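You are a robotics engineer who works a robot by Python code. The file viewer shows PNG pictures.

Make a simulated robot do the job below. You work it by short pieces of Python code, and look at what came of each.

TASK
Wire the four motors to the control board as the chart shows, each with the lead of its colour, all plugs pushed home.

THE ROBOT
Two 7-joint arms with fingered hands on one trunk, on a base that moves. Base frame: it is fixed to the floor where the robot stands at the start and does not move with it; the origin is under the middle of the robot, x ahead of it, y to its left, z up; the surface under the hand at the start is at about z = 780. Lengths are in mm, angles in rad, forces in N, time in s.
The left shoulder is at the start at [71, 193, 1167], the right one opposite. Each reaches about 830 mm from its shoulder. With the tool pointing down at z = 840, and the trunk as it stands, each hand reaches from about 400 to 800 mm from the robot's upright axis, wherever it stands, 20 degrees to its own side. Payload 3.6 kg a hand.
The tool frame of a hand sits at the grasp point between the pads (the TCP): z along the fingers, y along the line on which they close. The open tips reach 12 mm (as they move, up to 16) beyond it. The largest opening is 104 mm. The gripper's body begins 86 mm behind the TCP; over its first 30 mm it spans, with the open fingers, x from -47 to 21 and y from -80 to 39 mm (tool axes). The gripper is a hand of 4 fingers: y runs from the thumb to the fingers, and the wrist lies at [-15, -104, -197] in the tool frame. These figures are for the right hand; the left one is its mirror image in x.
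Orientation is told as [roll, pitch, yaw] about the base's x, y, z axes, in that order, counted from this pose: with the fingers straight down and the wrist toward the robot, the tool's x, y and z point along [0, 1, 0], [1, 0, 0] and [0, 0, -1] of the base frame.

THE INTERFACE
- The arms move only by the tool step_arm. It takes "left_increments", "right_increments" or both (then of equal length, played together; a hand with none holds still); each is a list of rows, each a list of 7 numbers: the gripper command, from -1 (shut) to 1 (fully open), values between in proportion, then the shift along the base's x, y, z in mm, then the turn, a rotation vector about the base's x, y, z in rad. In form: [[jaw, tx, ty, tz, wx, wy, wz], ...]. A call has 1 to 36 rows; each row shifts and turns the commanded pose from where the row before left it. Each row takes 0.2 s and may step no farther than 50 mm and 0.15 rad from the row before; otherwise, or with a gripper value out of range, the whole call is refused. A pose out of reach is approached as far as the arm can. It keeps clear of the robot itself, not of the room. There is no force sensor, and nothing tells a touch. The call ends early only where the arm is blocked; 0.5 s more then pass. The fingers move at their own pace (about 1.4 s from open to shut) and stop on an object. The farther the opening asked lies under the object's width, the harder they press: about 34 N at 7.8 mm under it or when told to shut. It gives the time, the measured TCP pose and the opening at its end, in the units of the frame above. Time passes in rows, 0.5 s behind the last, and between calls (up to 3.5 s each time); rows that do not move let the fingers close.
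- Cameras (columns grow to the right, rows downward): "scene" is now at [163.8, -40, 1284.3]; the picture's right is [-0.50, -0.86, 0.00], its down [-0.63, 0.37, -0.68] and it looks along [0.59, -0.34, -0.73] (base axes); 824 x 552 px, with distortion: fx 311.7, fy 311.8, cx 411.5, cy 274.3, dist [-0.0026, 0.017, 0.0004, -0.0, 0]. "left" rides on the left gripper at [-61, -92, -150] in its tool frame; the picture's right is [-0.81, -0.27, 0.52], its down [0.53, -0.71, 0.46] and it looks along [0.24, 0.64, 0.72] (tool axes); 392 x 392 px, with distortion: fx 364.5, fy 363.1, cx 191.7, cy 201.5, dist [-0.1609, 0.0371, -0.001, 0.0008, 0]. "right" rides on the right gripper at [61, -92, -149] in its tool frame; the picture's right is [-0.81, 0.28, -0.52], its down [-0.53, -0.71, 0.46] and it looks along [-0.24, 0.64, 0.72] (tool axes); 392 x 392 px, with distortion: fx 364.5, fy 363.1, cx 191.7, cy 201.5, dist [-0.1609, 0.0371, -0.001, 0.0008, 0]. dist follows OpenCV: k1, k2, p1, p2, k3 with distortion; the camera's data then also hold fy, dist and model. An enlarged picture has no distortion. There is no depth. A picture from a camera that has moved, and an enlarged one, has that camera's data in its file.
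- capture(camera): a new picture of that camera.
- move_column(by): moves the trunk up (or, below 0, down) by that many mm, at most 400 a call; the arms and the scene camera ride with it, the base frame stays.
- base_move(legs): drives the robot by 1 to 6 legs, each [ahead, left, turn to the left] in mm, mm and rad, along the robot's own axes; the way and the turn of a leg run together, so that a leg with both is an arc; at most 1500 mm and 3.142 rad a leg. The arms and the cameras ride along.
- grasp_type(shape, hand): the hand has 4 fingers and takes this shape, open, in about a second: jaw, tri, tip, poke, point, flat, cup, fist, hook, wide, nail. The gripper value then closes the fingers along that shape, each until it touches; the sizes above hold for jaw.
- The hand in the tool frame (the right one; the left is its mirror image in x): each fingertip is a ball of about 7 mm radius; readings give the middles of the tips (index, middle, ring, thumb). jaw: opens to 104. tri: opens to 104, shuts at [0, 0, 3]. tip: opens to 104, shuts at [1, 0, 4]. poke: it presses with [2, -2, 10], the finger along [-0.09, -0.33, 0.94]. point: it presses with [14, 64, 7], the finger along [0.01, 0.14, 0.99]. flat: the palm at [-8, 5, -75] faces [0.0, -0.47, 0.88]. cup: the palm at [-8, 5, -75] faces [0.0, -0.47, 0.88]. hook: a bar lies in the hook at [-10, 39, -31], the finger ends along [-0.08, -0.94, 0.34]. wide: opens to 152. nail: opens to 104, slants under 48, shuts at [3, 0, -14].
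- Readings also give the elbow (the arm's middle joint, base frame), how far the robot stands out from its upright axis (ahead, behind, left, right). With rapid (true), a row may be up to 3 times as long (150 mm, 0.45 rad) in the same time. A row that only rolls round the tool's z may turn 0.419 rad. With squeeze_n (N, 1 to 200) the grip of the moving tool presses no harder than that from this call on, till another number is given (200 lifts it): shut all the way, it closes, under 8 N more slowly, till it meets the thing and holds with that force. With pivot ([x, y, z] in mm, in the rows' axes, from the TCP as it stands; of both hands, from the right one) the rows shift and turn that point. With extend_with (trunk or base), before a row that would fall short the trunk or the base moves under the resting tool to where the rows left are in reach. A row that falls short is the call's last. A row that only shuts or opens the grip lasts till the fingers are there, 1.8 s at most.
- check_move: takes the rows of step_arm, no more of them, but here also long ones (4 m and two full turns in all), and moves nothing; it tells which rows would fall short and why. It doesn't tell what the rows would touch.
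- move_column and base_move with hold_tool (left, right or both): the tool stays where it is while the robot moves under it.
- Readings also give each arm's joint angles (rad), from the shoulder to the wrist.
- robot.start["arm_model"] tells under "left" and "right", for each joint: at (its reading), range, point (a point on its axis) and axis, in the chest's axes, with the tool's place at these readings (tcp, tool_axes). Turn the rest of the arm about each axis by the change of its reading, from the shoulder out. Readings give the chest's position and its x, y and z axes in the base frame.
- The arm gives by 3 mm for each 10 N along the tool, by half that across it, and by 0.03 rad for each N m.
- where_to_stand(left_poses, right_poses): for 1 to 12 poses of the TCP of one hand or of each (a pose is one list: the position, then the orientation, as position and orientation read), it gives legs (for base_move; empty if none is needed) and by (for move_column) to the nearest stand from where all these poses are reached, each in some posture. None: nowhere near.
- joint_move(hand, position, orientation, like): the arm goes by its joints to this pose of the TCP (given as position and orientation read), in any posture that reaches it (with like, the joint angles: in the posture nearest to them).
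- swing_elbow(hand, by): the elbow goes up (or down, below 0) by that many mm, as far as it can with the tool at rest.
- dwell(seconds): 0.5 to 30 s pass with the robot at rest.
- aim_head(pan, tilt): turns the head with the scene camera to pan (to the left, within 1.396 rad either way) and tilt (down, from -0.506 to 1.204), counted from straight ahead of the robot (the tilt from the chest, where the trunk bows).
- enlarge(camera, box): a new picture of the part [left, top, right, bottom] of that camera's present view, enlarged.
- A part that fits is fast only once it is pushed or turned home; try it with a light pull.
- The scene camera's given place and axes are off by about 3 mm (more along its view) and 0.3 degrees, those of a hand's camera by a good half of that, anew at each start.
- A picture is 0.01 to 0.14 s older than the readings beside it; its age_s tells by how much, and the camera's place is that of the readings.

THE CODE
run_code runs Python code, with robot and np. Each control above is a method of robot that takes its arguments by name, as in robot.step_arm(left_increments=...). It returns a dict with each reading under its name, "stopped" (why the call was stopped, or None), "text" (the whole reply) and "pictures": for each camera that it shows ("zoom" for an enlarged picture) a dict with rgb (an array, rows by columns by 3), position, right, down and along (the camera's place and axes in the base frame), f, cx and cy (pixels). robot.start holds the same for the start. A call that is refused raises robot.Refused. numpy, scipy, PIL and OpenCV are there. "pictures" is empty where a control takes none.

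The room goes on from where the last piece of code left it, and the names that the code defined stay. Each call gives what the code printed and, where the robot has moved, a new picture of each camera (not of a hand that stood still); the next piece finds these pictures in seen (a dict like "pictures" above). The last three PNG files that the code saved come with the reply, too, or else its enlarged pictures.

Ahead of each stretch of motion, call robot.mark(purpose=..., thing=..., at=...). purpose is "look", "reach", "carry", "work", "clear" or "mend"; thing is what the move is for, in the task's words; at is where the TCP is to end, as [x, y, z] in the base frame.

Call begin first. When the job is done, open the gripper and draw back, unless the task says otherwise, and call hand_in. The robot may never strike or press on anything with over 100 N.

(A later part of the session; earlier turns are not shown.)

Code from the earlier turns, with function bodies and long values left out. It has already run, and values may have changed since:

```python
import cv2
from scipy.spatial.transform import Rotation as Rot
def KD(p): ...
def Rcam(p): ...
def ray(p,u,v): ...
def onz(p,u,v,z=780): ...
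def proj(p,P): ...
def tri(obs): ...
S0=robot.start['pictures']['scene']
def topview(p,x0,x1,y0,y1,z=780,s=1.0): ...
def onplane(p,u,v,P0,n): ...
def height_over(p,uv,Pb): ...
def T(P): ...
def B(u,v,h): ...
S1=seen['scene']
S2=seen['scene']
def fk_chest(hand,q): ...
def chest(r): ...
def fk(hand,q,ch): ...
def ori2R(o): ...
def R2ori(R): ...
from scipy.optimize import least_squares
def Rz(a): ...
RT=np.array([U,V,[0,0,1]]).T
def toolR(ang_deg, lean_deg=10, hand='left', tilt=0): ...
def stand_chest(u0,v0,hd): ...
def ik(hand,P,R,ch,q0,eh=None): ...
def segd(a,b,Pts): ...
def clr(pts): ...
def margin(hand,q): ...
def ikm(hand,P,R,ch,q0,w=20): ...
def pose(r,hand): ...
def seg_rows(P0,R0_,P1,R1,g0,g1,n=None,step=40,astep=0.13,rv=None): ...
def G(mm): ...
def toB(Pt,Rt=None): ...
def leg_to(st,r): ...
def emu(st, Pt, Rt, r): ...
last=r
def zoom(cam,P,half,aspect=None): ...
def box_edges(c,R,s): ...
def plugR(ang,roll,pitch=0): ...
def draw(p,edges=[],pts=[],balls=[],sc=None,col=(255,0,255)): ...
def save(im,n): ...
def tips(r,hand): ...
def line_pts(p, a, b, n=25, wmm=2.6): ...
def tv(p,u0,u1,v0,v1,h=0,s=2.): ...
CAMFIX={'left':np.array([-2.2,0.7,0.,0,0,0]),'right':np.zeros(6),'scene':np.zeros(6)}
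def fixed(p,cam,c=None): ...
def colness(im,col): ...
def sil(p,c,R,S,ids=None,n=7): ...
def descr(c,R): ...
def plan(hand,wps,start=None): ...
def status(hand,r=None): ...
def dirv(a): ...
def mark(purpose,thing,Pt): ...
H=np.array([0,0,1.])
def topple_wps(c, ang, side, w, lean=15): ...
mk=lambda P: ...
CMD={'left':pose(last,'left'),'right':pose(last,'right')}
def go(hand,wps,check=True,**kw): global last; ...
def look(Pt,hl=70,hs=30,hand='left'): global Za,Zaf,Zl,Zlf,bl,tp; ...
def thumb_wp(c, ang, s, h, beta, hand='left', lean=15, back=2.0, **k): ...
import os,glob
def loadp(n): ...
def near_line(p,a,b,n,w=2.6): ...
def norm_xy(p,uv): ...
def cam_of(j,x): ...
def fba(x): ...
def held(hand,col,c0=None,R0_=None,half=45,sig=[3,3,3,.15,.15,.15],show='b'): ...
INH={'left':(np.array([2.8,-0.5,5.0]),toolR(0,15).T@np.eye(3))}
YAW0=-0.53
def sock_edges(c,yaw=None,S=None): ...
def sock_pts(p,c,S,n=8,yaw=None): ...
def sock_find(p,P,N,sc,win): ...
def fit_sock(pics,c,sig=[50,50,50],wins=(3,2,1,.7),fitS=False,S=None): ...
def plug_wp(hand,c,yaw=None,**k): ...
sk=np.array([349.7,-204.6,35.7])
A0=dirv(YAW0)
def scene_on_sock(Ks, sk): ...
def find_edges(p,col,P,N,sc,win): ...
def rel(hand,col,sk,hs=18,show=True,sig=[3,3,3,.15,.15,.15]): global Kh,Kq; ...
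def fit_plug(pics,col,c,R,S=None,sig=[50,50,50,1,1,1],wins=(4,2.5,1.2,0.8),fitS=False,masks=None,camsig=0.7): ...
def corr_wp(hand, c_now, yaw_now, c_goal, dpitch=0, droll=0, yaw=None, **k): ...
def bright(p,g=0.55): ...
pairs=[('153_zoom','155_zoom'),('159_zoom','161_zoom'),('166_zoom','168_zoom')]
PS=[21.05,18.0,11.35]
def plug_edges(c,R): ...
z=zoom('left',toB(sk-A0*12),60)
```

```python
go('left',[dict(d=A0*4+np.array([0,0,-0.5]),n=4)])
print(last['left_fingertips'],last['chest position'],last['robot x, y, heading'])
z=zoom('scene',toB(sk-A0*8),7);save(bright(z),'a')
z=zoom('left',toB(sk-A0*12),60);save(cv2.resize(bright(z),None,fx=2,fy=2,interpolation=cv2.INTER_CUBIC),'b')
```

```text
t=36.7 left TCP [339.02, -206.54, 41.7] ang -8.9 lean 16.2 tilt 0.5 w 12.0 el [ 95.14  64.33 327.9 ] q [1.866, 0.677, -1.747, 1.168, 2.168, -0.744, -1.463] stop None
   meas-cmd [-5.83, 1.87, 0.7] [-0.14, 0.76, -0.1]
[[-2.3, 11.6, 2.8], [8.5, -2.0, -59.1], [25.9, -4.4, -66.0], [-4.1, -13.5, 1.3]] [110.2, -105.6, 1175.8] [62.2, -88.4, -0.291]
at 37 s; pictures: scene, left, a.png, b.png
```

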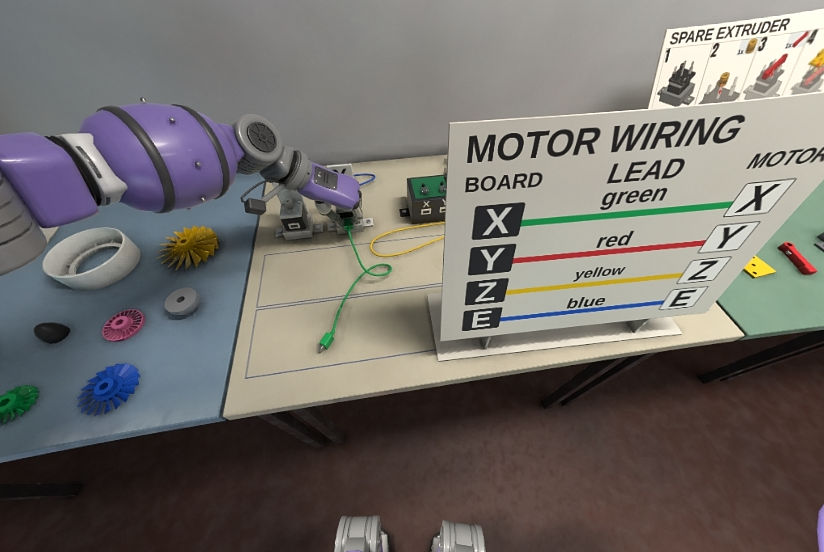

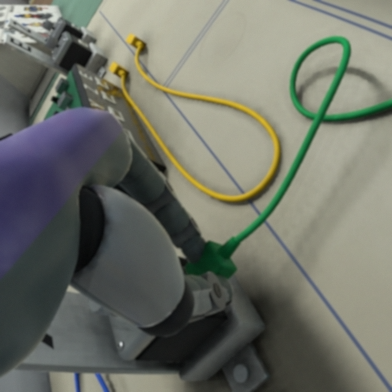

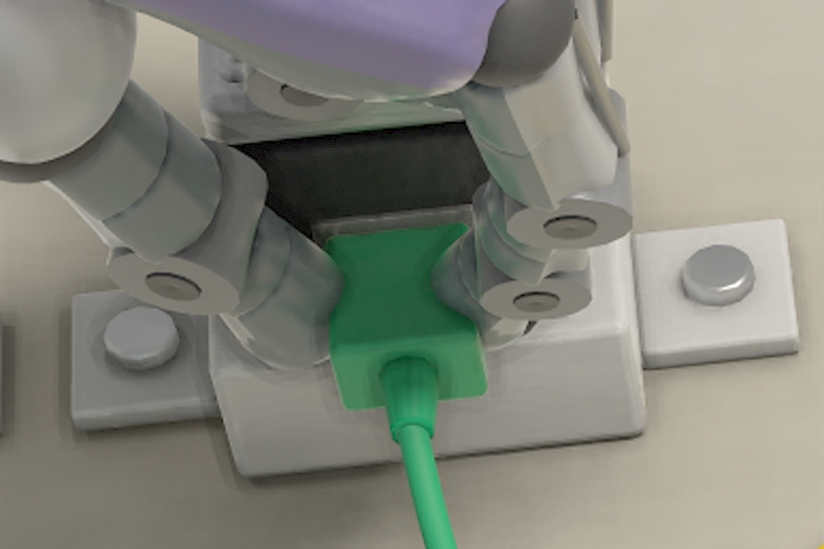

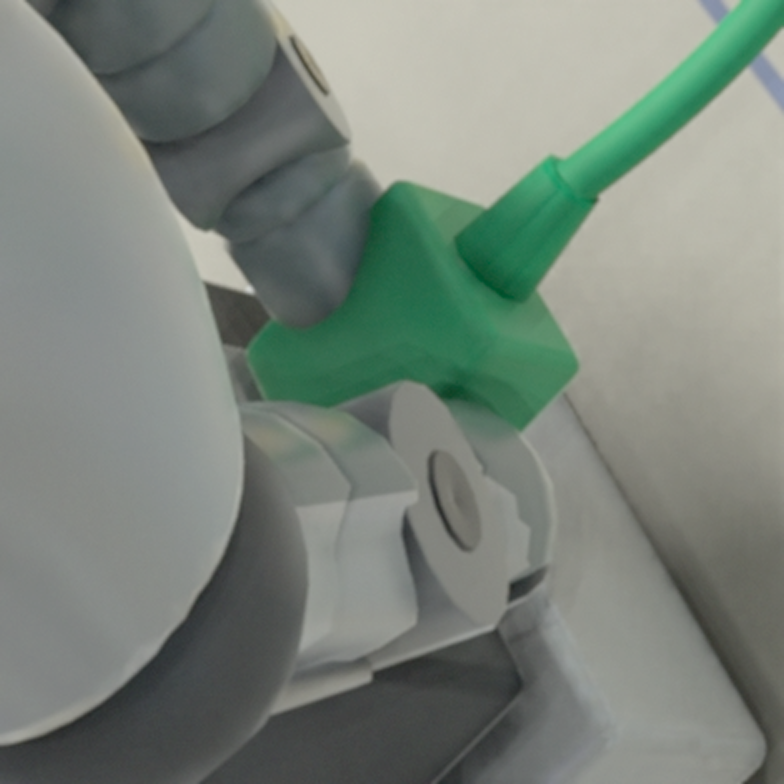

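```python
go('left',[dict(d=A0*3.5,n=3)])
print(last['left_fingertips'],last['chest position'],last['robot x, y, heading'])
z=zoom('scene',toB(sk-A0*8),7);save(bright(z),'a')
z=zoom('left',toB(sk-A0*12),60);save(cv2.resize(bright(z),None,fx=2,fy=2,interpolation=cv2.INTER_CUBIC),'b')
```

```text
t=37.6 left TCP [342.82, -206.43, 42.1] ang -9.0 lean 16.1 tilt 0.3 w 12.1 el [ 96.01  54.97 329.2 ] q [1.862, 0.667, -1.738, 1.143, 2.173, -0.759, -1.475] stop None
   meas-cmd [-5.53, 2.02, 1.1] [0.04, 0.79, -0.16]
[[-2.3, 11.6, 2.8], [8.5, -2.0, -59.1], [25.9, -4.4, -66.0], [-7.1, -13.0, 1.7]] [110.0, -105.7, 1175.8] [62.2, -88.5, -0.291]
at 38 s; pictures: scene, a.png, b.png
```

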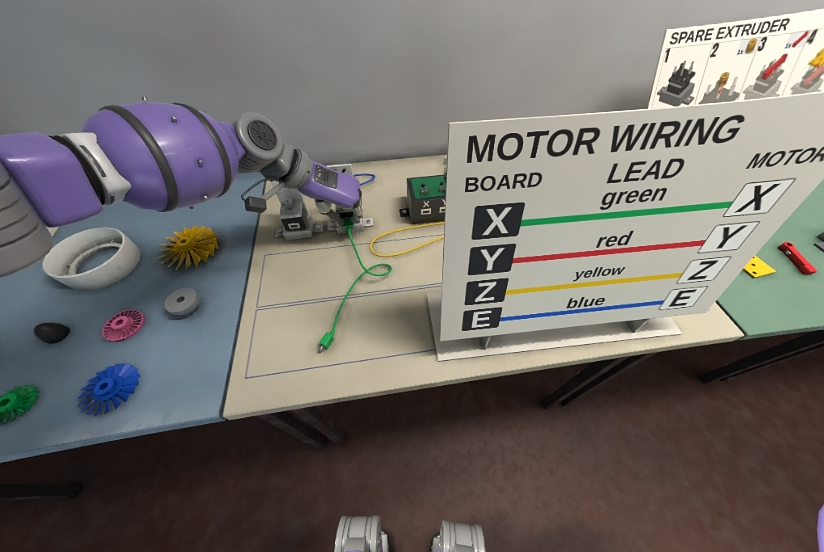

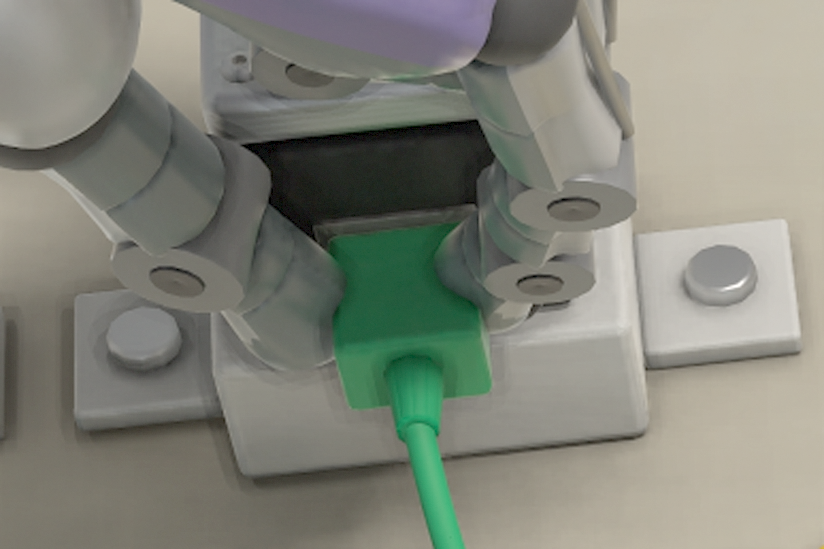

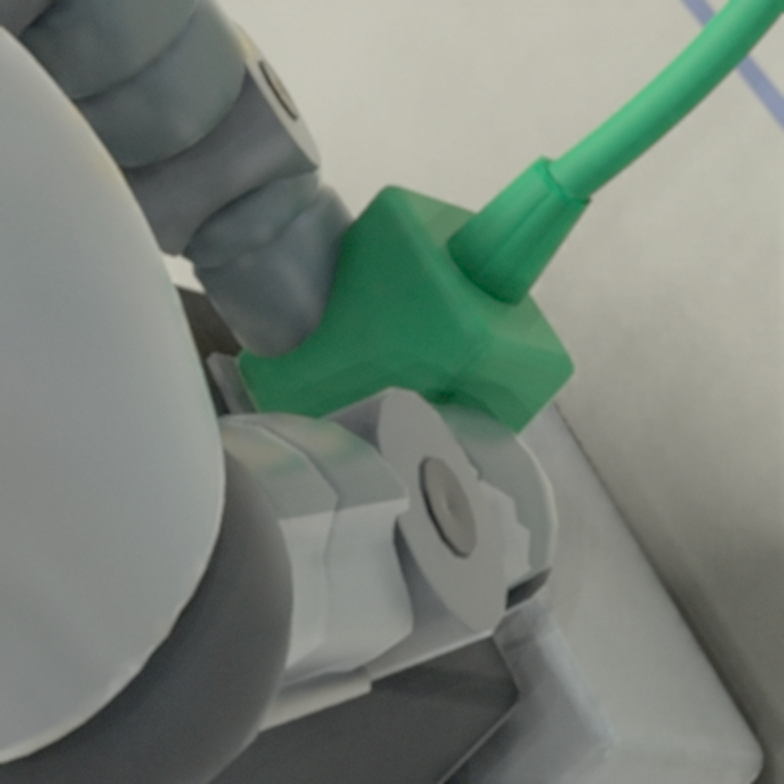

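```python
go('left',[dict(d=-A0*12+np.array([0,1.0,0]),n=3)])
print(last['left_fingertips'])
z=zoom('scene',toB(sk-A0*8),7);save(bright(z),'a')
Zg2=fixed(zoom('scene',toB([95,-150,10]),22),'scene');save(Zg2['rgb'],'b')
```

```text
t=38.5 left TCP [339.13, -206.63, 42.3] ang -8.6 lean 17.0 tilt 0.6 w 11.6 el [ 89.69  64.69 335.  ] q [1.899, 0.695, -1.794, 1.208, 2.185, -0.703, -1.456] stop None
   meas-cmd [2.78, 0.7, 1.3] [-0.32, -0.03, 0.19]
[[-1.2, 10.9, 2.7], [8.5, -2.0, -59.1], [25.9, -4.4, -66.0], [-3.8, -13.2, 1.7]]
at 39 s; pictures: scene, left, a.png, b.png
```

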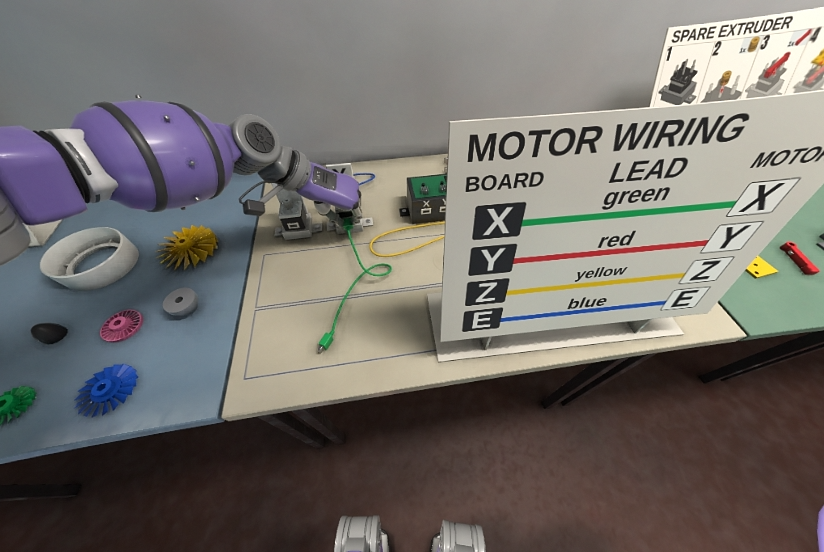

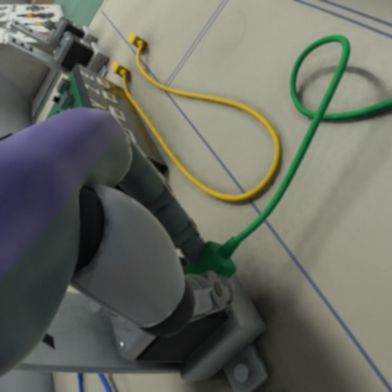

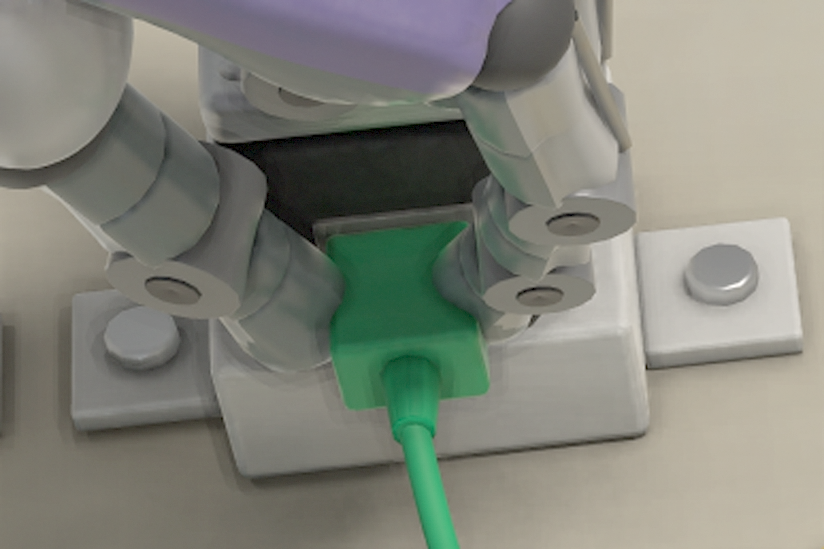

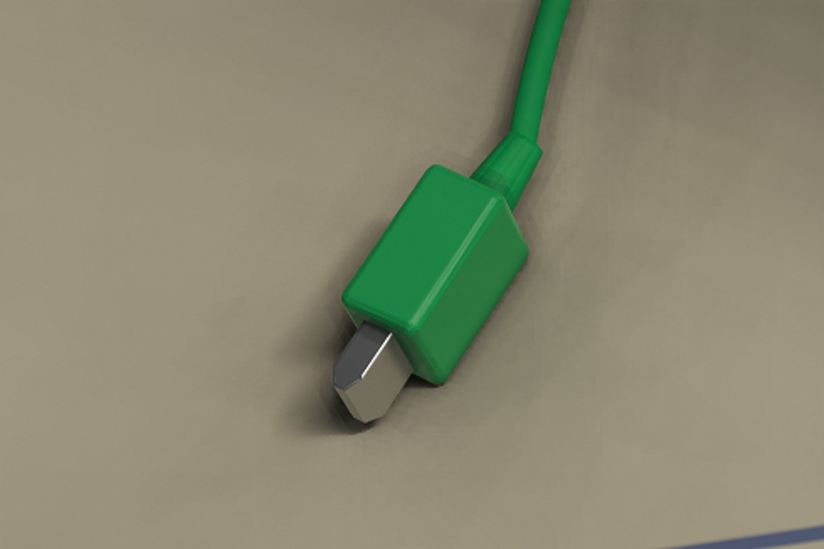

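```python
Z0=0.8
c,R,S,inf=fit_plug([Zg2],'green',onz(Zg2,435,275,790),RT@plugR(150,90),sig=[50,50,.01,.001,.001,.3]);print(descr(c,R),inf['n'],inf['rms'])
g2=T(c)*[1,1,0];a2=Rot.from_matrix(RT.T@R).as_euler('ZYX',degrees=True)[0]
Sn=fixed(robot.capture(camera='scene')['pictures']['scene'],'scene')
print('chart TL',[ (T(a),b) for a,b in [tri([(S0,420,132),(S1,645,150),(Sn,450,121)])]])
print('chart BL',[ (T(a),b) for a,b in [tri([(S0,436,326),(S1,557,357),(S2,558,226),(Sn,443,341)])]])
def roll_wps(c,ang,hand='left',lean=15,dz=0,back=2.0):
    L=[(3.3,23.2,25,3),(9,23.4,25,1),(14.2,23.0,25,1),(17.7,21.7,25,1),(21,19.3,21,1),(23.3,15.8,14,2),(24.7,11.3,7,1),(25.2,7.0,0,2)]
    return [thumb_wp(c,ang,s,h+dz,b,hand,lean,back,n=n,g=G(16.5)) for s,h,b,n in L]
wps=[dict(d=A0*2.5,g=G(30),n=2),dict(d=-A0*12+H*45,n=2),dict(p=np.array([215,-170,110.]),R=toolR(65,15,'left',12),n=9),thumb_wp(g2,a2,3.3,47,25,g=G(16.5),n=10)]
rows=plan('left',wps+roll_wps(g2,a2),CMD['left']);print(len(rows))
print(robot.check_move(left_increments=rows)['text'])
w=roll_wps(g2,a2)[-1];print('wrist',w['p']+w['R']@[15,-104,-197],'cam',w['p']+w['R']@[-61,-92,-150])
```

```text
T=[  95.87 -156.21   10.  ] yaw 145.7 pitch -0.0 roll 90.0 31 0.17980173713787673
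chart TL [(array([ 132.  , -339.55,  345.52]), array([1.92, 1.8 , 0.47]))]
chart BL [(array([  53.2 , -340.  ,   40.47]), array([2.82, 1.55, 1.81, 1.65]))]
35
every row is in reach
left fingertips at the last pose, as now bent (base frame): [[466.0, -53.0, 788.0], [463.0, -67.0, 851.0], [451.0, -60.0, 862.0], [454.0, -73.0, 788.0]]
wrist [  64.77 -271.44  204.16] cam [ 122.11 -296.07  139.1 ]
at 39 s; pictures: scene
```

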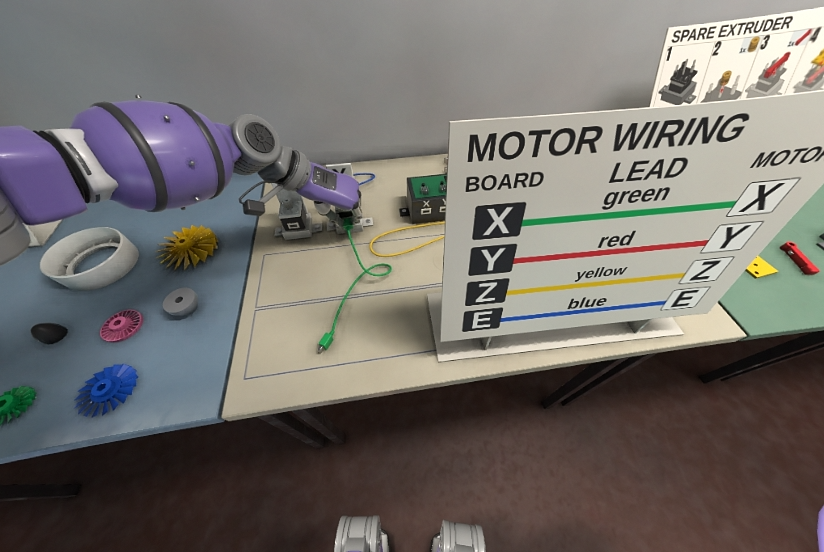

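```python
mark('clear','green lead plug',[325,-205,87])
go('left',wps[:2])
Kh=fixed(zoom('left',toB(sk-A0*11),50),'left')
cH,RH,S,inf=fit_plug([Kh],'green',toB(sk-A0*11+H),RT@plugR(YAW0,0),sig=[3,3,3,.03,.03,.03]);print('home plug',descr(cH,RH),inf['n'],inf['rms'],inf['sd'])
save(draw(Kh,plug_edges(cH,RH)+sock_edges(toB(sk))),'a')
mark('reach','green lead plug',wps[3]['p'])
go('left',wps[2:])
def find_up(hand,col,c0,a0,roll=90,half=55,hc=None,show='b',sigr=.05):
    hc=Z0+(9 if roll==90 else 5.7) if hc is None else hc
    z=fixed(zoom(hand,toB(c0*[1,1,0]+hc*H),half),hand)
    c,R,S,inf=fit_plug([z],col,toB(c0*[1,1,0]+hc*H),RT@plugR(a0,roll),sig=[20,20,.01,sigr,sigr,.3],wins=(5,3.5,2.5,1.2,.7))
    c_,R_,S,inf2=fit_plug([z],col,c,R,sig=[20,20,20,sigr,sigr,.3],wins=(1.2,.7))
    print('plug',descr(c,R),inf['n'],'%.3f'%inf['rms'],'| free',descr(c_,R_),'%.3f'%inf2['rms'])
    tp=tips(last,hand);q=dict(z);q['rgb']=bright(z,.8);save(draw(q,plug_edges(c,R),balls=[(tp[0],7),(tp[3],7.5)]),show)
    return T(c)*[1,1,0],Rot.from_matrix(RT.T@R).as_euler('ZYX',degrees=True)[0]
g2,a2=find_up('left','green',g2,a2)
```

```text
t=39.8 left TCP [327.63, -204.77, 87.4] ang -8.9 lean 16.8 tilt 0.5 w 31.0 el [ 87.42  84.87 359.5 ] q [1.997, 0.763, -1.805, 1.353, 2.122, -0.73, -1.323] stop None
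   meas-cmd [0.78, 2.48, 1.4] [-0.19, 0.07, -0.04]
home plug T=[ 338.73 -205.8    40.23] yaw -0.2 pitch -0.1 roll -0.6 38 0.1451028227637574 [0.26 0.35 0.54 0.02 0.02 0.01]
t=44.0 left TCP [105.8, -145.4, 44.0] ang 139.5 lean 13.6 tilt -24.6 w 15.6 el [ 86.71  91.03 372.1 ] q [2.059, 0.766, -1.984, 2.042, 1.398, -1.511, 2.361] stop None
   meas-cmd [0.33, 1.72, 1.26] [0.32, -0.27, 0.23]
plug T=[  98.53 -157.92    9.8 ] yaw 143.3 pitch -0.3 roll 89.9 33 0.179 | free T=[  98.64 -158.51   10.7 ] yaw 144.2 pitch -1.9 roll 92.5 0.177
at 44 s; pictures: scene, left, a.png, b.png
```

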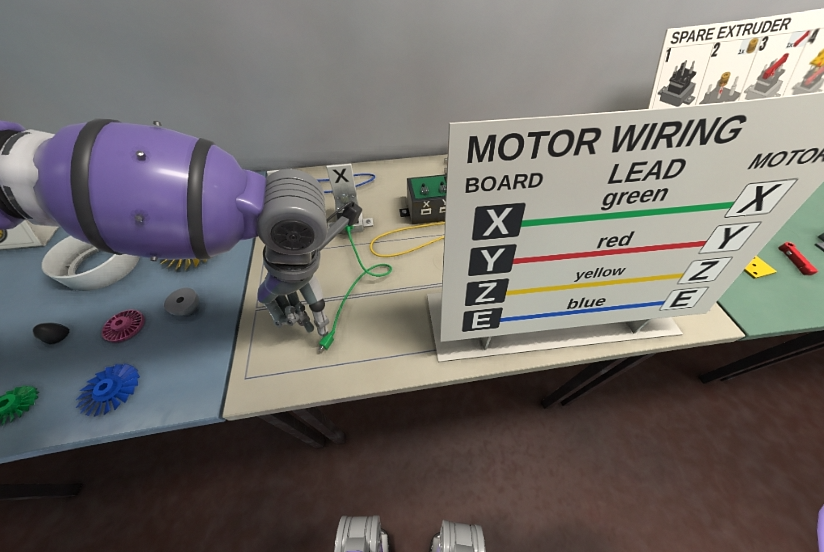

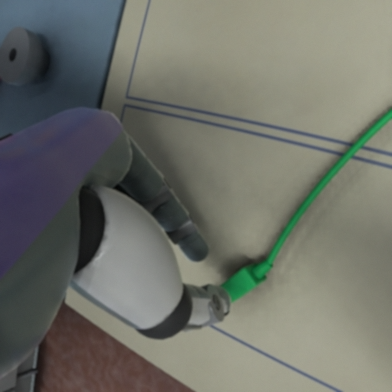

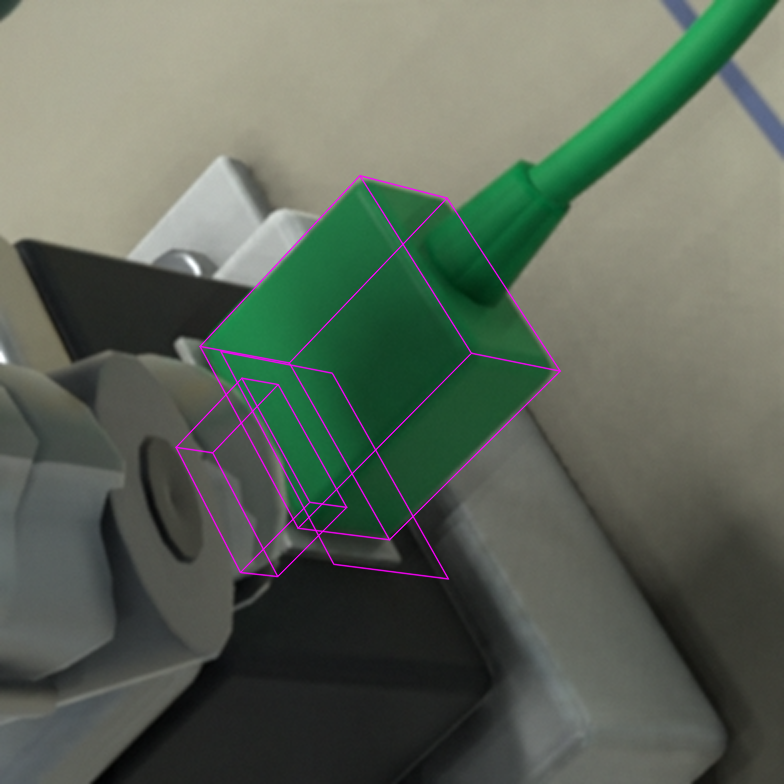

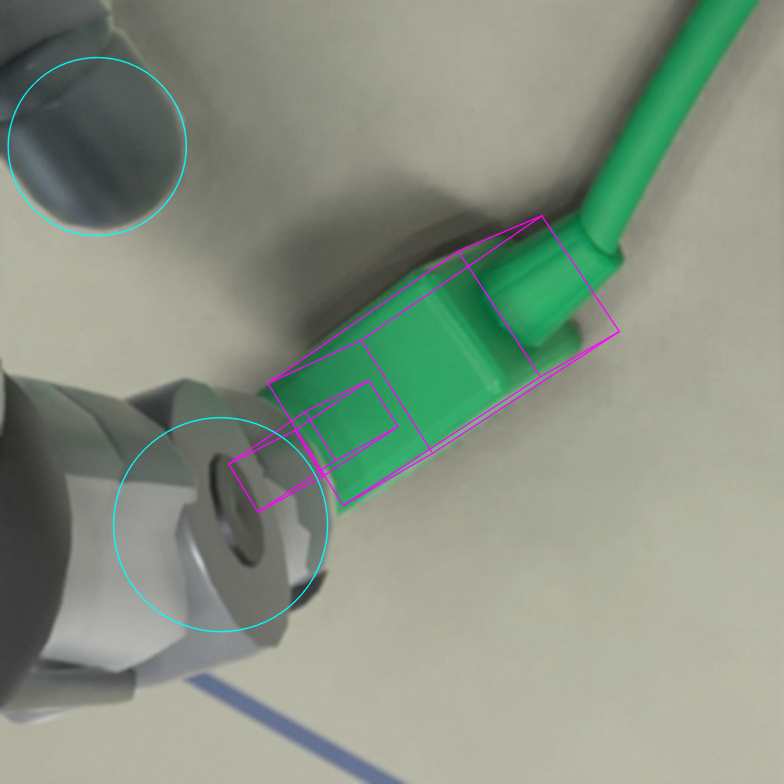

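```python
fsL=sorted(f[:-4] for f in os.listdir('pics') if f.endswith('_left.png') and int(f[:3])>=36)
LP=[];keys=set()
for n in fsL:
    p=loadp(n);k=tuple(np.round(p['position']/6))
    if k not in keys: keys.add(k);LP.append(p);p['name']=n
print([p['name'] for p in LP])
SEG=[((60,-27),(175,-27),'v',0),((192,-27),(305,-27),'v',0),((56.5,-33),(54,-300),'u',0),((180.7,-33),(177.2,-415),'u',1),((186.7,-33),(183.2,-415),'u',2),((310.6,-33),(307,-415),'u',3),((190,-422),(302,-421),'v',1),((190,-428),(302,-427),'v',2)]
def collect(LP,cam,fixs=None):
    obs=[]
    for j,p in enumerate(LP):
        pf=fixed(p,cam) if fixs is None else fixs[j];pf=dict(pf);pf['position']=pf['position']-Z0*H
        for a,b,kind,k in SEG:
            L=np.linalg.norm(np.subtract(a,b));dbl=(kind=='u' and k in(1,2)) or (kind=='v' and k>0)
            for uv in line_pts(pf,a,b,n=int(L/10),wmm=3.0 if dbl else 5): obs.append((j,kind=='u',k,*uv))
    return np.array(obs)
def runBA(LP,cam,obs,x0,prior):
    n=len(LP);J=obs[:,0].astype(int);isu=obs[:,1]>0;K_=obs[:,2].astype(int);XY=np.c_[norm_xy(LP[0],obs[:,3:5]),np.ones(len(obs))]
    def camj(j,x):
        p=fixed(LP[j],cam,x[:6]);e=x[15+6*j:21+6*j];piv=p['position']+180*p['along'];Rr=Rot.from_rotvec(e[3:]).as_matrix()
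        q=dict(p);q['position']=piv+Rr@(p['position']-piv)+e[:3];q['right'],q['down'],q['along']=(Rr@Rcam(p)).T;return q
    def f(x):
        e=[]
        for j in range(n):
            m=J==j
            if not m.any(): continue
            p=camj(j,x);w=XY[m]@Rcam(p).T;t=(780+x[6]-p['position'][2])/w[:,2];X=T(p['position']+w*t[:,None]);k=K_[m]
            rr=np.where(isu[m],X[:,0]-x[7]*(X[:,1]+28)-x[8:12][k],X[:,1]+x[7]*(X[:,0]-180)-x[12:15][np.minimum(k,2)]);e+=list(rr/(0.25*t/200))
        e+=list((x[:3]-prior)/[1.2,1.2,1.7])+list(x[3:6]/0.004)+list((x[15:].reshape(-1,6)/[.6,.6,.6,.002,.002,.002]).ravel())+list((x[13:15]-[-422,-428])/5)
        return np.array(e)
    s=least_squares(f,x0,loss='soft_l1',f_scale=1.5,x_scale='jac');return s,[camj(j,s.x) for j in range(n)]
x0=np.r_[CAMFIX['left'],0.8,0.0092,56.9,180.8,186.8,310.7,-26.8,-422,-428,np.zeros(6*len(LP))]
obs=collect(LP,'left');s,cams=runBA(LP,'left',obs,x0,np.array([-1.4,0.8,0]))
cams2=[dict(c_,position=c_['position']-(s.x[6]-Z0)*H) for c_ in cams]
print(np.bincount(obs[:,0].astype(int)))
x=s.x;sd=np.sqrt(np.diag(np.linalg.inv(s.jac.T@s.jac)))
print('mount',x[:3],np.degrees(x[3:6]),'sd',sd[:3]);print('z0',x[6],sd[6],'slope',np.degrees(x[7]),x[8:15]);print(np.c_[x[15:].reshape(-1,6)[:,:3]@RT,np.degrees(x[15:].reshape(-1,6)[:,3:]@RT)]);print(np.sqrt(np.mean(s.fun**2)))
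```

```text
['036_left', '047_left', '052_left', '059_left', '066_left', '075_left', '082_left', '091_left', '098_left', '102_left', '109_left', '116_left', '123_left', '130_left', '143_left', '160_left', '167_left', '183_left', '197_left', '212_left', '216_left']
[44 39 31 39 36 27 22 31 30 30 32 38 48 11 10 40 38 14 20  0 42]
mount [-1.29  0.26 -0.24] [ 0.   -0.11 -0.08] sd [0.8  0.47 0.82]
z0 1.4371452633427435 0.8971649273549744 slope 0.4921087515384374 [  57.73  181.37  187.37  311.11  -28.53 -422.   -428.  ]
[[ 0.54  0.37  0.01  0.04 -0.04  0.01]
 [-0.19 -0.07 -0.27 -0.02  0.01  0.06]
 [ 0.22  0.21 -0.52  0.01 -0.02  0.08]
 [ 0.12 -0.26  0.07 -0.01  0.   -0.08]
 [-0.61 -0.22  0.82 -0.01 -0.12  0.07]
 [-0.8  -0.36 -0.08 -0.01  0.    0.  ]
 [ 1.33 -0.14 -0.82 -0.   -0.02 -0.01]
 [ 0.83  0.06 -0.06  0.01  0.01  0.01]
 [ 0.01  0.05  0.26 -0.    0.02 -0.04]
 [-0.57  0.5   0.38  0.01 -0.04  0.04]
 [-0.29 -0.21  0.27 -0.    0.05  0.  ]
 [-0.04 -0.33 -0.32 -0.03  0.03 -0.02]
 [ 0.16 -0.02  0.22 -0.04  0.05 -0.01]
 [ 0.29 -0.    0.26  0.02 -0.03 -0.02]
 [-0.09  0.   -0.04  0.01  0.   -0.02]
 [ 0.24 -0.   -0.52  0.02 -0.03  0.01]
 [ 0.73  0.01 -0.15  0.   -0.03 -0.04]
 [-0.48 -0.   -0.15  0.    0.01 -0.01]
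 [-0.59 -0.   -0.15 -0.01  0.02  0.04]
 [ 0.   -0.    0.   -0.   -0.    0.  ]
 [-0.35  0.59  1.02  0.05 -0.   -0.06]]
0.24037107576130035
at 44 s; pictures: none, as the robot has not moved
```

```python
def seg2d(P,a,b):
    t=np.clip((P-a)@(b-a)/max((b-a)@(b-a),1e-9),0,1);return np.linalg.norm(P-a-t[:,None]*(b-a),axis=1)
def auto_mask(p,hand,c,R,r=None,use_hand=True):
    r=last if r is None else r
    caps=[(c-R[:,0]*13,c-R[:,0]*24,4.6),(c+R[:,0]*13,c+R[:,0]*19,2.0)]
    if use_hand:
        P,Rh=pose(r,hand);ft=np.array(r[hand+'_fingertips']);th_=ft[3];ix=ft[0]
        W=lambda v:P+Rh@np.array(v,float)
        caps+=[(W(th_),W(th_+[0,-7,-14]),9.5),(W(th_+[-7,-7,-14]),W(th_+[7,-7,-14]),8.5),(W(th_+[0,-7,-14]),W(th_+[0,-17,-40]),10),(W(th_+[0,-19,-48]),W([0,-38,-80]),16),(W(ix),W(ix+[0,8,-14]),6.5)]
    cc=[(proj(p,a)[0],proj(p,b)[0],rad*p['f']/(((a+b)/2-p['position'])@p['along'])) for a,b,rad in caps]
    return lambda P:np.any([seg2d(P,a,b)<rad for a,b,rad in cc],axis=0)
def show_fit(p,c,R,ed,name,extra=[],balls=[]):
    q=dict(p);q['rgb']=bright(p,.7);im=draw(q,plug_edges(c,R)+extra,balls=balls);k=im.shape[1]//p['rgb'].shape[1]
    for e in ed[~np.isnan(ed[:,0])]: cv2.circle(im,(int(k*(e[0]+.5)),int(k*(e[1]+.5))),2,(255,255,0),-1)
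    save(im,name)
def coarse(p,col,c,R,hand,rng=7):
    cm=colness(p['rgb'],col)>0.17;best=(-1e9,None);Hh,W=cm.shape
    vs=np.array([[i,j,k] for i in(-1,1) for j in(-1,1) for k in(-1,1)])*np.array(PS)/2
    yy,xx=np.mgrid[0:Hh:3,0:W:3];Pp=np.c_[xx.ravel(),yy.ravel()].astype(float)
    hm=auto_mask(p,hand,c+np.array([0,0,-1e4]),R)(Pp).reshape(yy.shape);sc_=np.where(hm,0,np.where(cm[::3,::3],1.,-1.))
    for du in np.arange(-rng,rng+.1,1):
        for dv in np.arange(-rng,rng+.1,1):
            c_=c+np.array([du,dv,0]);m=np.zeros(sc_.shape,np.uint8)
            cv2.fillConvexPoly(m,cv2.convexHull((proj(p,vs@R.T+c_)/3).round().astype(np.int32)),1)
            a,b=(proj(p,[c_-R[:,0]*11,c_-R[:,0]*19])/3).round().astype(int);cv2.line(m,tuple(map(int,a)),tuple(map(int,b)),1,max(1,int(6*p['f']/((c-p['position'])@p['along'])/3)))
            v=sc_[m>0].sum()
            if v>best[0]: best=(v,c_)
    return best[1]
def find_up(hand,col,c0,a0,roll=90,half=55,hc=None,show='b',sigr=.05,cam=None):
    hc=Z0+(9 if roll==90 else 5.7) if hc is None else hc;cam=hand if cam is None else cam
    c=toB(np.array(c0)*[1,1,0]+hc*H);R=RT@plugR(a0,roll);z=fixed(zoom(cam,c,half),cam)
    c=coarse(z,col,c,R,hand)
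    for it in range(2): c,R,S,inf=fit_plug([z],col,c,R,sig=[20,20,.01,sigr,sigr,.3],wins=(2,1.2,.7),masks=[auto_mask(z,hand,c,R)])
    print('plug',descr(c,R),inf['n'],'%.3f'%inf['rms'],inf['sd'][:2])
    tp=tips(last,hand)
    if show: show_fit(z,c,R,inf['edges'][0],show,balls=[(tp[0],7),(tp[3],7.5)])
    return T(c)*[1,1,0],Rot.from_matrix(RT.T@R).as_euler('ZYX',degrees=True)[0]
g2,a2=find_up('left','green',g2,145)
_=find_up('left','green',g2,145,cam='scene',half=20,show='a')
```

```text
plug T=[  93.38 -153.7     9.8 ] yaw 145.9 pitch -1.0 roll 88.4 22 0.123 [0.72 0.61]
plug T=[  95.8  -156.11    9.8 ] yaw 145.4 pitch 0.2 roll 91.2 20 0.148 [0.13 0.08]
at 44 s; pictures: b.png, a.png
```

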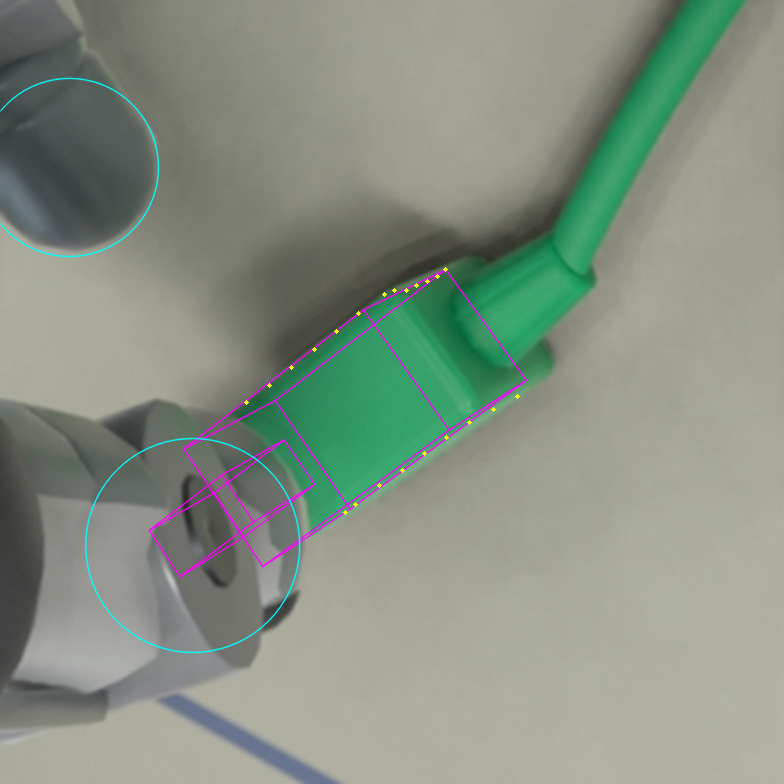

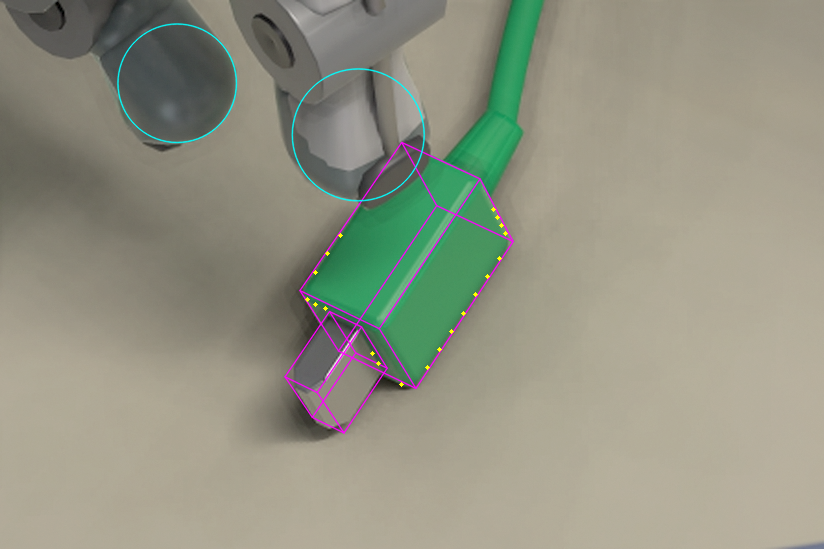

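```python
g2=np.array([95.6,-155.5,0]);a2=145.7
def rebase(hand): CMD[hand]=pose(last,hand)
rebase('left')
ws=roll_wps(g2,a2)
mark('work','green lead plug',ws[-1]['p'])
go('left',[thumb_wp(g2,a2,3.3,31,25,n=1)]+ws,squeeze_n=15)
INH0={'left':(np.array([1.0,-0.5,5.0]),toolR(0,15).T),'right':(np.array([-1.0,-0.5,5.0]),toolR(0,15,'right').T)}
def held(hand,col,init=None,half=45,sig=[3,3,3,.15,.15,.15],show='b',scene=False):
    P,R=pose(last,hand);c0,R0_=INH[hand] if init is None else init
    c=P+R@c0;Rp=R@R0_;z=fixed(zoom(hand,c,half),hand)
    for it in range(2): c,Rp,S,inf=fit_plug([z],col,c,Rp,sig=sig,wins=(3,2,1.2,.7) if it==0 else (1,.7),masks=[auto_mask(z,hand,c,Rp)])
    ci,Ri=R.T@(c-P),R.T@Rp
    print('held',descr(c,Rp),'in tool',ci,'n',inf['n'],'rms %.3f'%inf['rms'],'sd',inf['sd'][:3],np.degrees(inf['sd'][3:]));print('tips',last[hand+'_fingertips'][0],last[hand+'_fingertips'][3],T(tips(last,hand)[[0,3]])[:,2])
    if show: show_fit(z,c,Rp,inf['edges'][0],show)
    if scene: save(bright(zoom('scene',c,16),.7),'a')
    return ci,Ri
INH['left']=held('left','green',INH0['left'],scene=True)
```

```text
t=47.1 left TCP [93.84, -165.85, 13.0] ang 145.5 lean 14.9 tilt -0.2 w 20.5 el [121.62 -23.19 345.7 ] q [1.993, 0.386, -2.098, 1.974, 1.293, -1.784, 2.77] stop None
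   meas-cmd [0.83, -1.58, 3.01] [-0.2, 0.01, -0.17]
held T=[  91.65 -163.93    9.36] yaw 148.0 pitch 0.9 roll 3.3 in tool [1.86 0.35 4.26] n 9 rms 0.016 sd [0.14 2.11 2.1 ] [2.85 3.5  4.08]
tips [0.5, 16.2, 3.4] [0.0, -15.9, 2.9] [ 9.79 10.25]
at 47 s; pictures: scene, left, b.png, a.png
```

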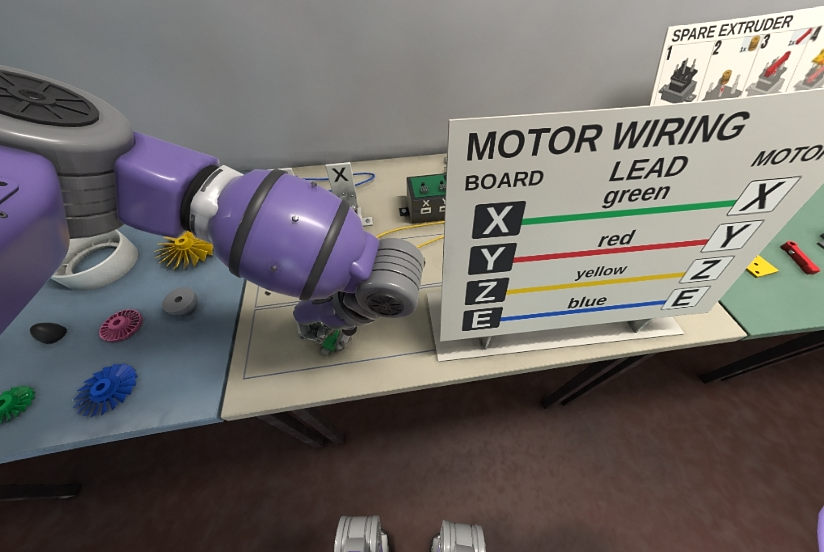

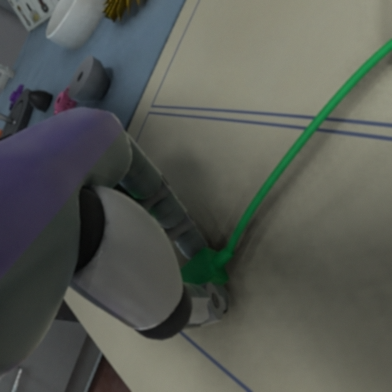

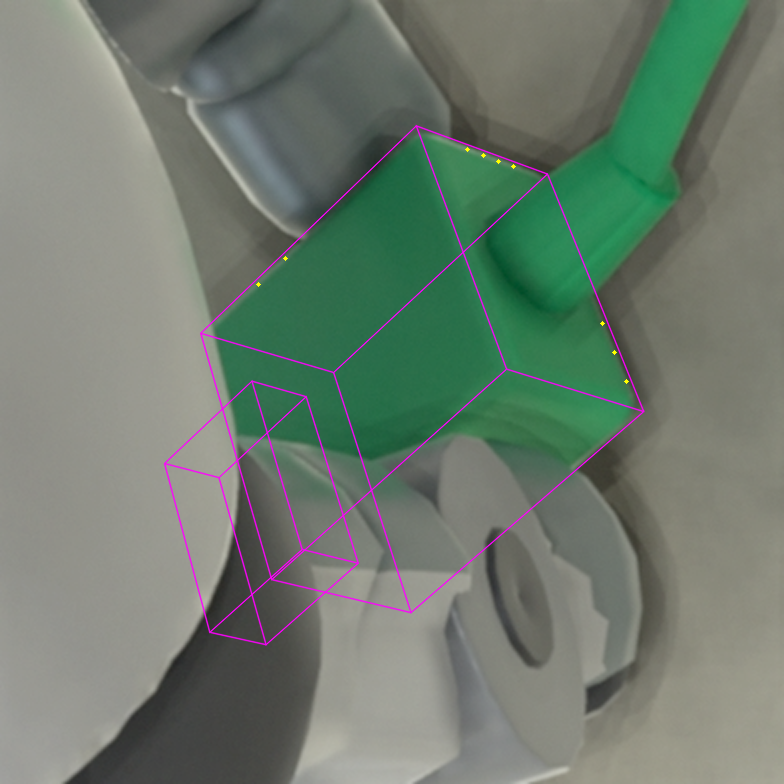

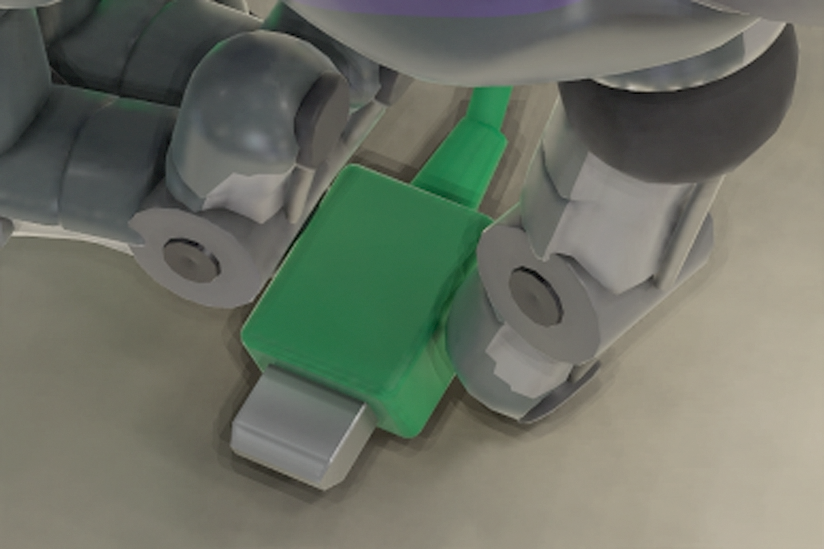

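```python
CH=np.array([[53+(132-53)*t+(-22)*s,-340-436*s,40+305*t] for s in np.linspace(0,1,60) for t in np.linspace(0,1,45)])
def hand_clear(hand,Pt,Rt):
    m=1 if hand=='left' else -1
    parts=dict(wrist=([15*m,-104,-197],60),cam=([-61*m,-92,-155],28),palm=([12*m,-15,-100],55),thumb=([0,-45,-75],28),flange=([15*m,-65,-140],50))
    d={k:np.linalg.norm(CH-(Pt+Rt@np.array(v)),axis=1).min()-r for k,(v,r) in parts.items()};k=min(d,key=d.get);return k,d[k]
def path_clear(hand,wps):
    P,R=CMD[hand];out=[]
    for w in plan(hand,wps,CMD[hand]):
        P=P+np.array(w[1:4]);R=Rot.from_rotvec(w[4:]).as_matrix()@R;out.append(hand_clear(hand,T(P),RT.T@R))
    i=int(np.argmin([o[1] for o in out]));print('rows',len(out),'least room to chart',out[i],'row',i);return out[i][1]
wps=[dict(d=0*H,g=-1,n=1),dict(d=10*H,n=1),dict(p=np.array([150,-160,70.]),R=toolR(128,15),n=3),dict(p=np.array([240,-245,95.]),R=toolR(75,15),n=7),dict(p=np.array([270,-330,80.]),R=toolR(40,15),n=5)]
if path_clear('left',wps)>10:
    mark('carry','green lead plug',[305,-370,45])
    go('left',wps,squeeze_n=18)
    INH['left']=held('left','green',INH0['left'])
    save(zoom('scene',toB([250,-290,40]),60)['rgb'],'a')
```

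```text
rows 17 least room to chart ('cam', np.float64(1.3950634572169385)) row 13
at 47 s; pictures: none, as the robot has not moved
```

```python
wps=[dict(d=0*H,g=-1,n=1),dict(d=10*H,n=1),dict(p=np.array([145,-155,70.]),R=toolR(128,15),n=3),dict(p=np.array([230,-200,100.]),R=toolR(70,15),n=8),dict(p=np.array([265,-280,90.]),R=toolR(28,15),n=6)]
if path_clear('left',wps)>20:
    mark('carry','green lead plug',[305,-370,45])
    go('left',wps,squeeze_n=18)
    INH['left']=held('left','green',INH0['left'])
    save(zoom('scene',toB([250,-270,40]),60)['rgb'],'a')
```

```text
rows 19 least room to chart ('wrist', np.float64(15.515365955583277)) row 0
at 47 s; pictures: none, as the robot has not moved
```

```python
mark('carry','green lead plug',[305,-370,45])
go('left',wps,squeeze_n=18)
INH['left']=held('left','green',INH0['left'])
save(zoom('scene',toB([250,-270,40]),60)['rgb'],'a')
```

```text
t=51.5 left TCP [264.87, -279.58, 90.4] ang 27.7 lean 15.2 tilt -0.2 w 0.0 el [106.45  32.96 428.8 ] q [2.281, 0.559, -2.201, 1.801, 0.906, -0.578, 0.738] stop None
   meas-cmd [-0.13, 0.42, 0.4] [0.32, -0.11, -0.21]
held T=[ 266.64 -278.06   85.84] yaw 27.8 pitch -0.2 roll 0.2 in tool [ 1.  -0.5  5. ] n 0 rms 9.000 sd [3. 3. 3.] [8.59 8.59 8.59]
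tips [-2.2, 5.4, 4.3] [1.7, -2.8, 2.0] [85.65 88.93]
at 51 s; pictures: scene, left, b.png, a.png
```

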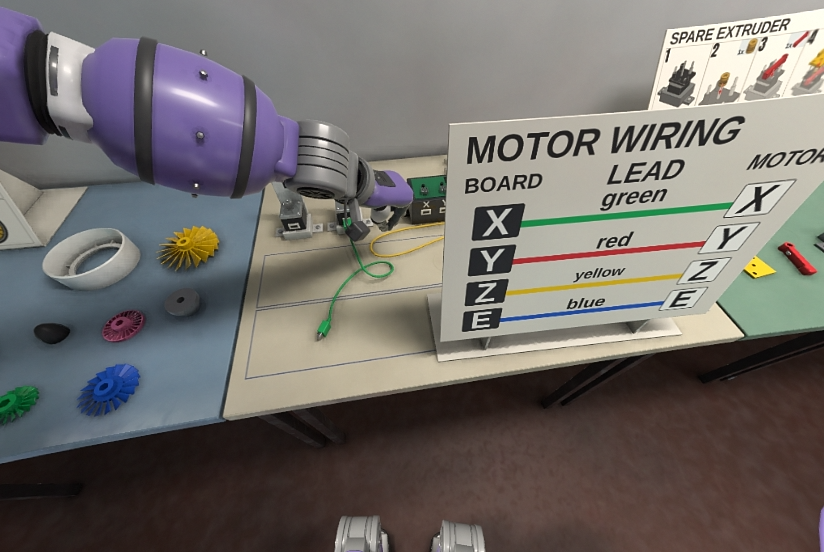

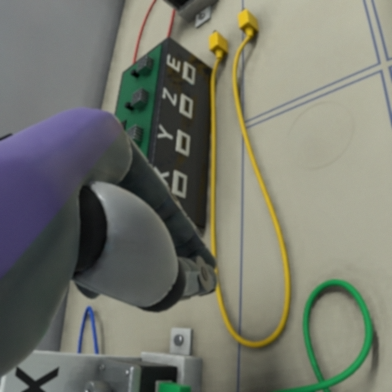

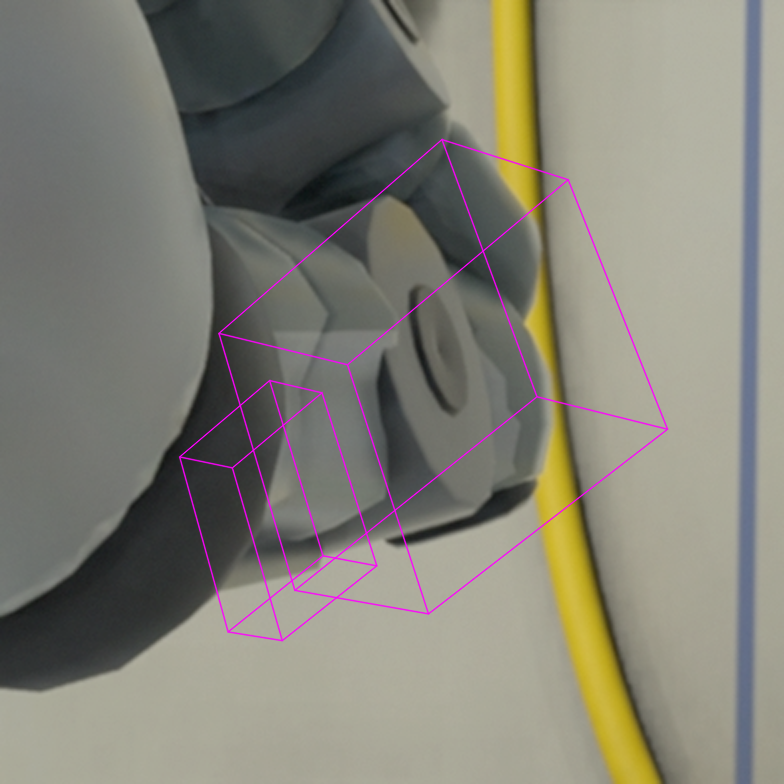

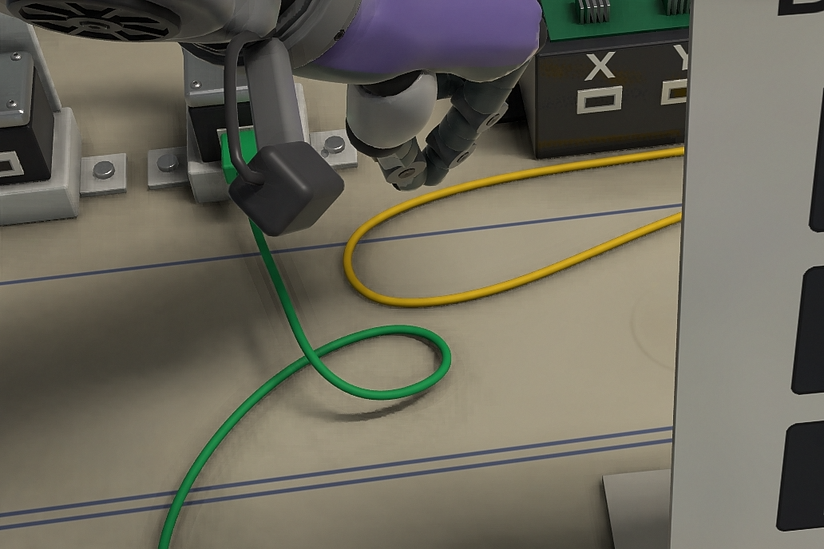

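```python
Sn=fixed(robot.capture(camera='scene')['pictures']['scene'],'scene');c0=T(onz(Sn,324,328,790));print(c0)
g2,a2=find_up('left','green',c0,155,cam='scene',half=22,show='a')
# board sockets, seen by the hand camera from here
Kb=fixed(zoom('left',toB([347,-428,36]),85),'left')
bS=[]
for k in range(4):
    bS.append(fit_sock([Kb],toB([346,-369-40*k,36.5]),sig=[50,50,.001],wins=(3,2,1,.7)))
save(draw(Kb,sum([sock_edges(b) for b in bS],[])),'b')
save(cv2.resize(zoom('left',toB([330,-545,10]),45)['rgb'],None,fx=2,fy=2),'c')
```

```text
[ 120.81 -151.56   10.  ]
plug T=[ 119.88 -151.9     9.8 ] yaw 152.7 pitch -1.3 roll 91.5 28 0.128 [0.1  0.06]
sock [ 348.52 -371.81   36.5 ] S [21.  14.4] n 32 rms 0.133 sd [0.06 0.05 0.  ]
sock [ 348.25 -411.96   36.5 ] S [21.  14.4] n 32 rms 0.139 sd [0.06 0.06 0.  ]
sock [ 347.96 -452.1    36.5 ] S [21.  14.4] n 32 rms 0.146 sd [0.06 0.07 0.  ]
sock [ 347.71 -492.31   36.5 ] S [21.  14.4] n 32 rms 0.151 sd [0.06 0.08 0.  ]
at 51 s; pictures: a.png, b.png, c.png
```

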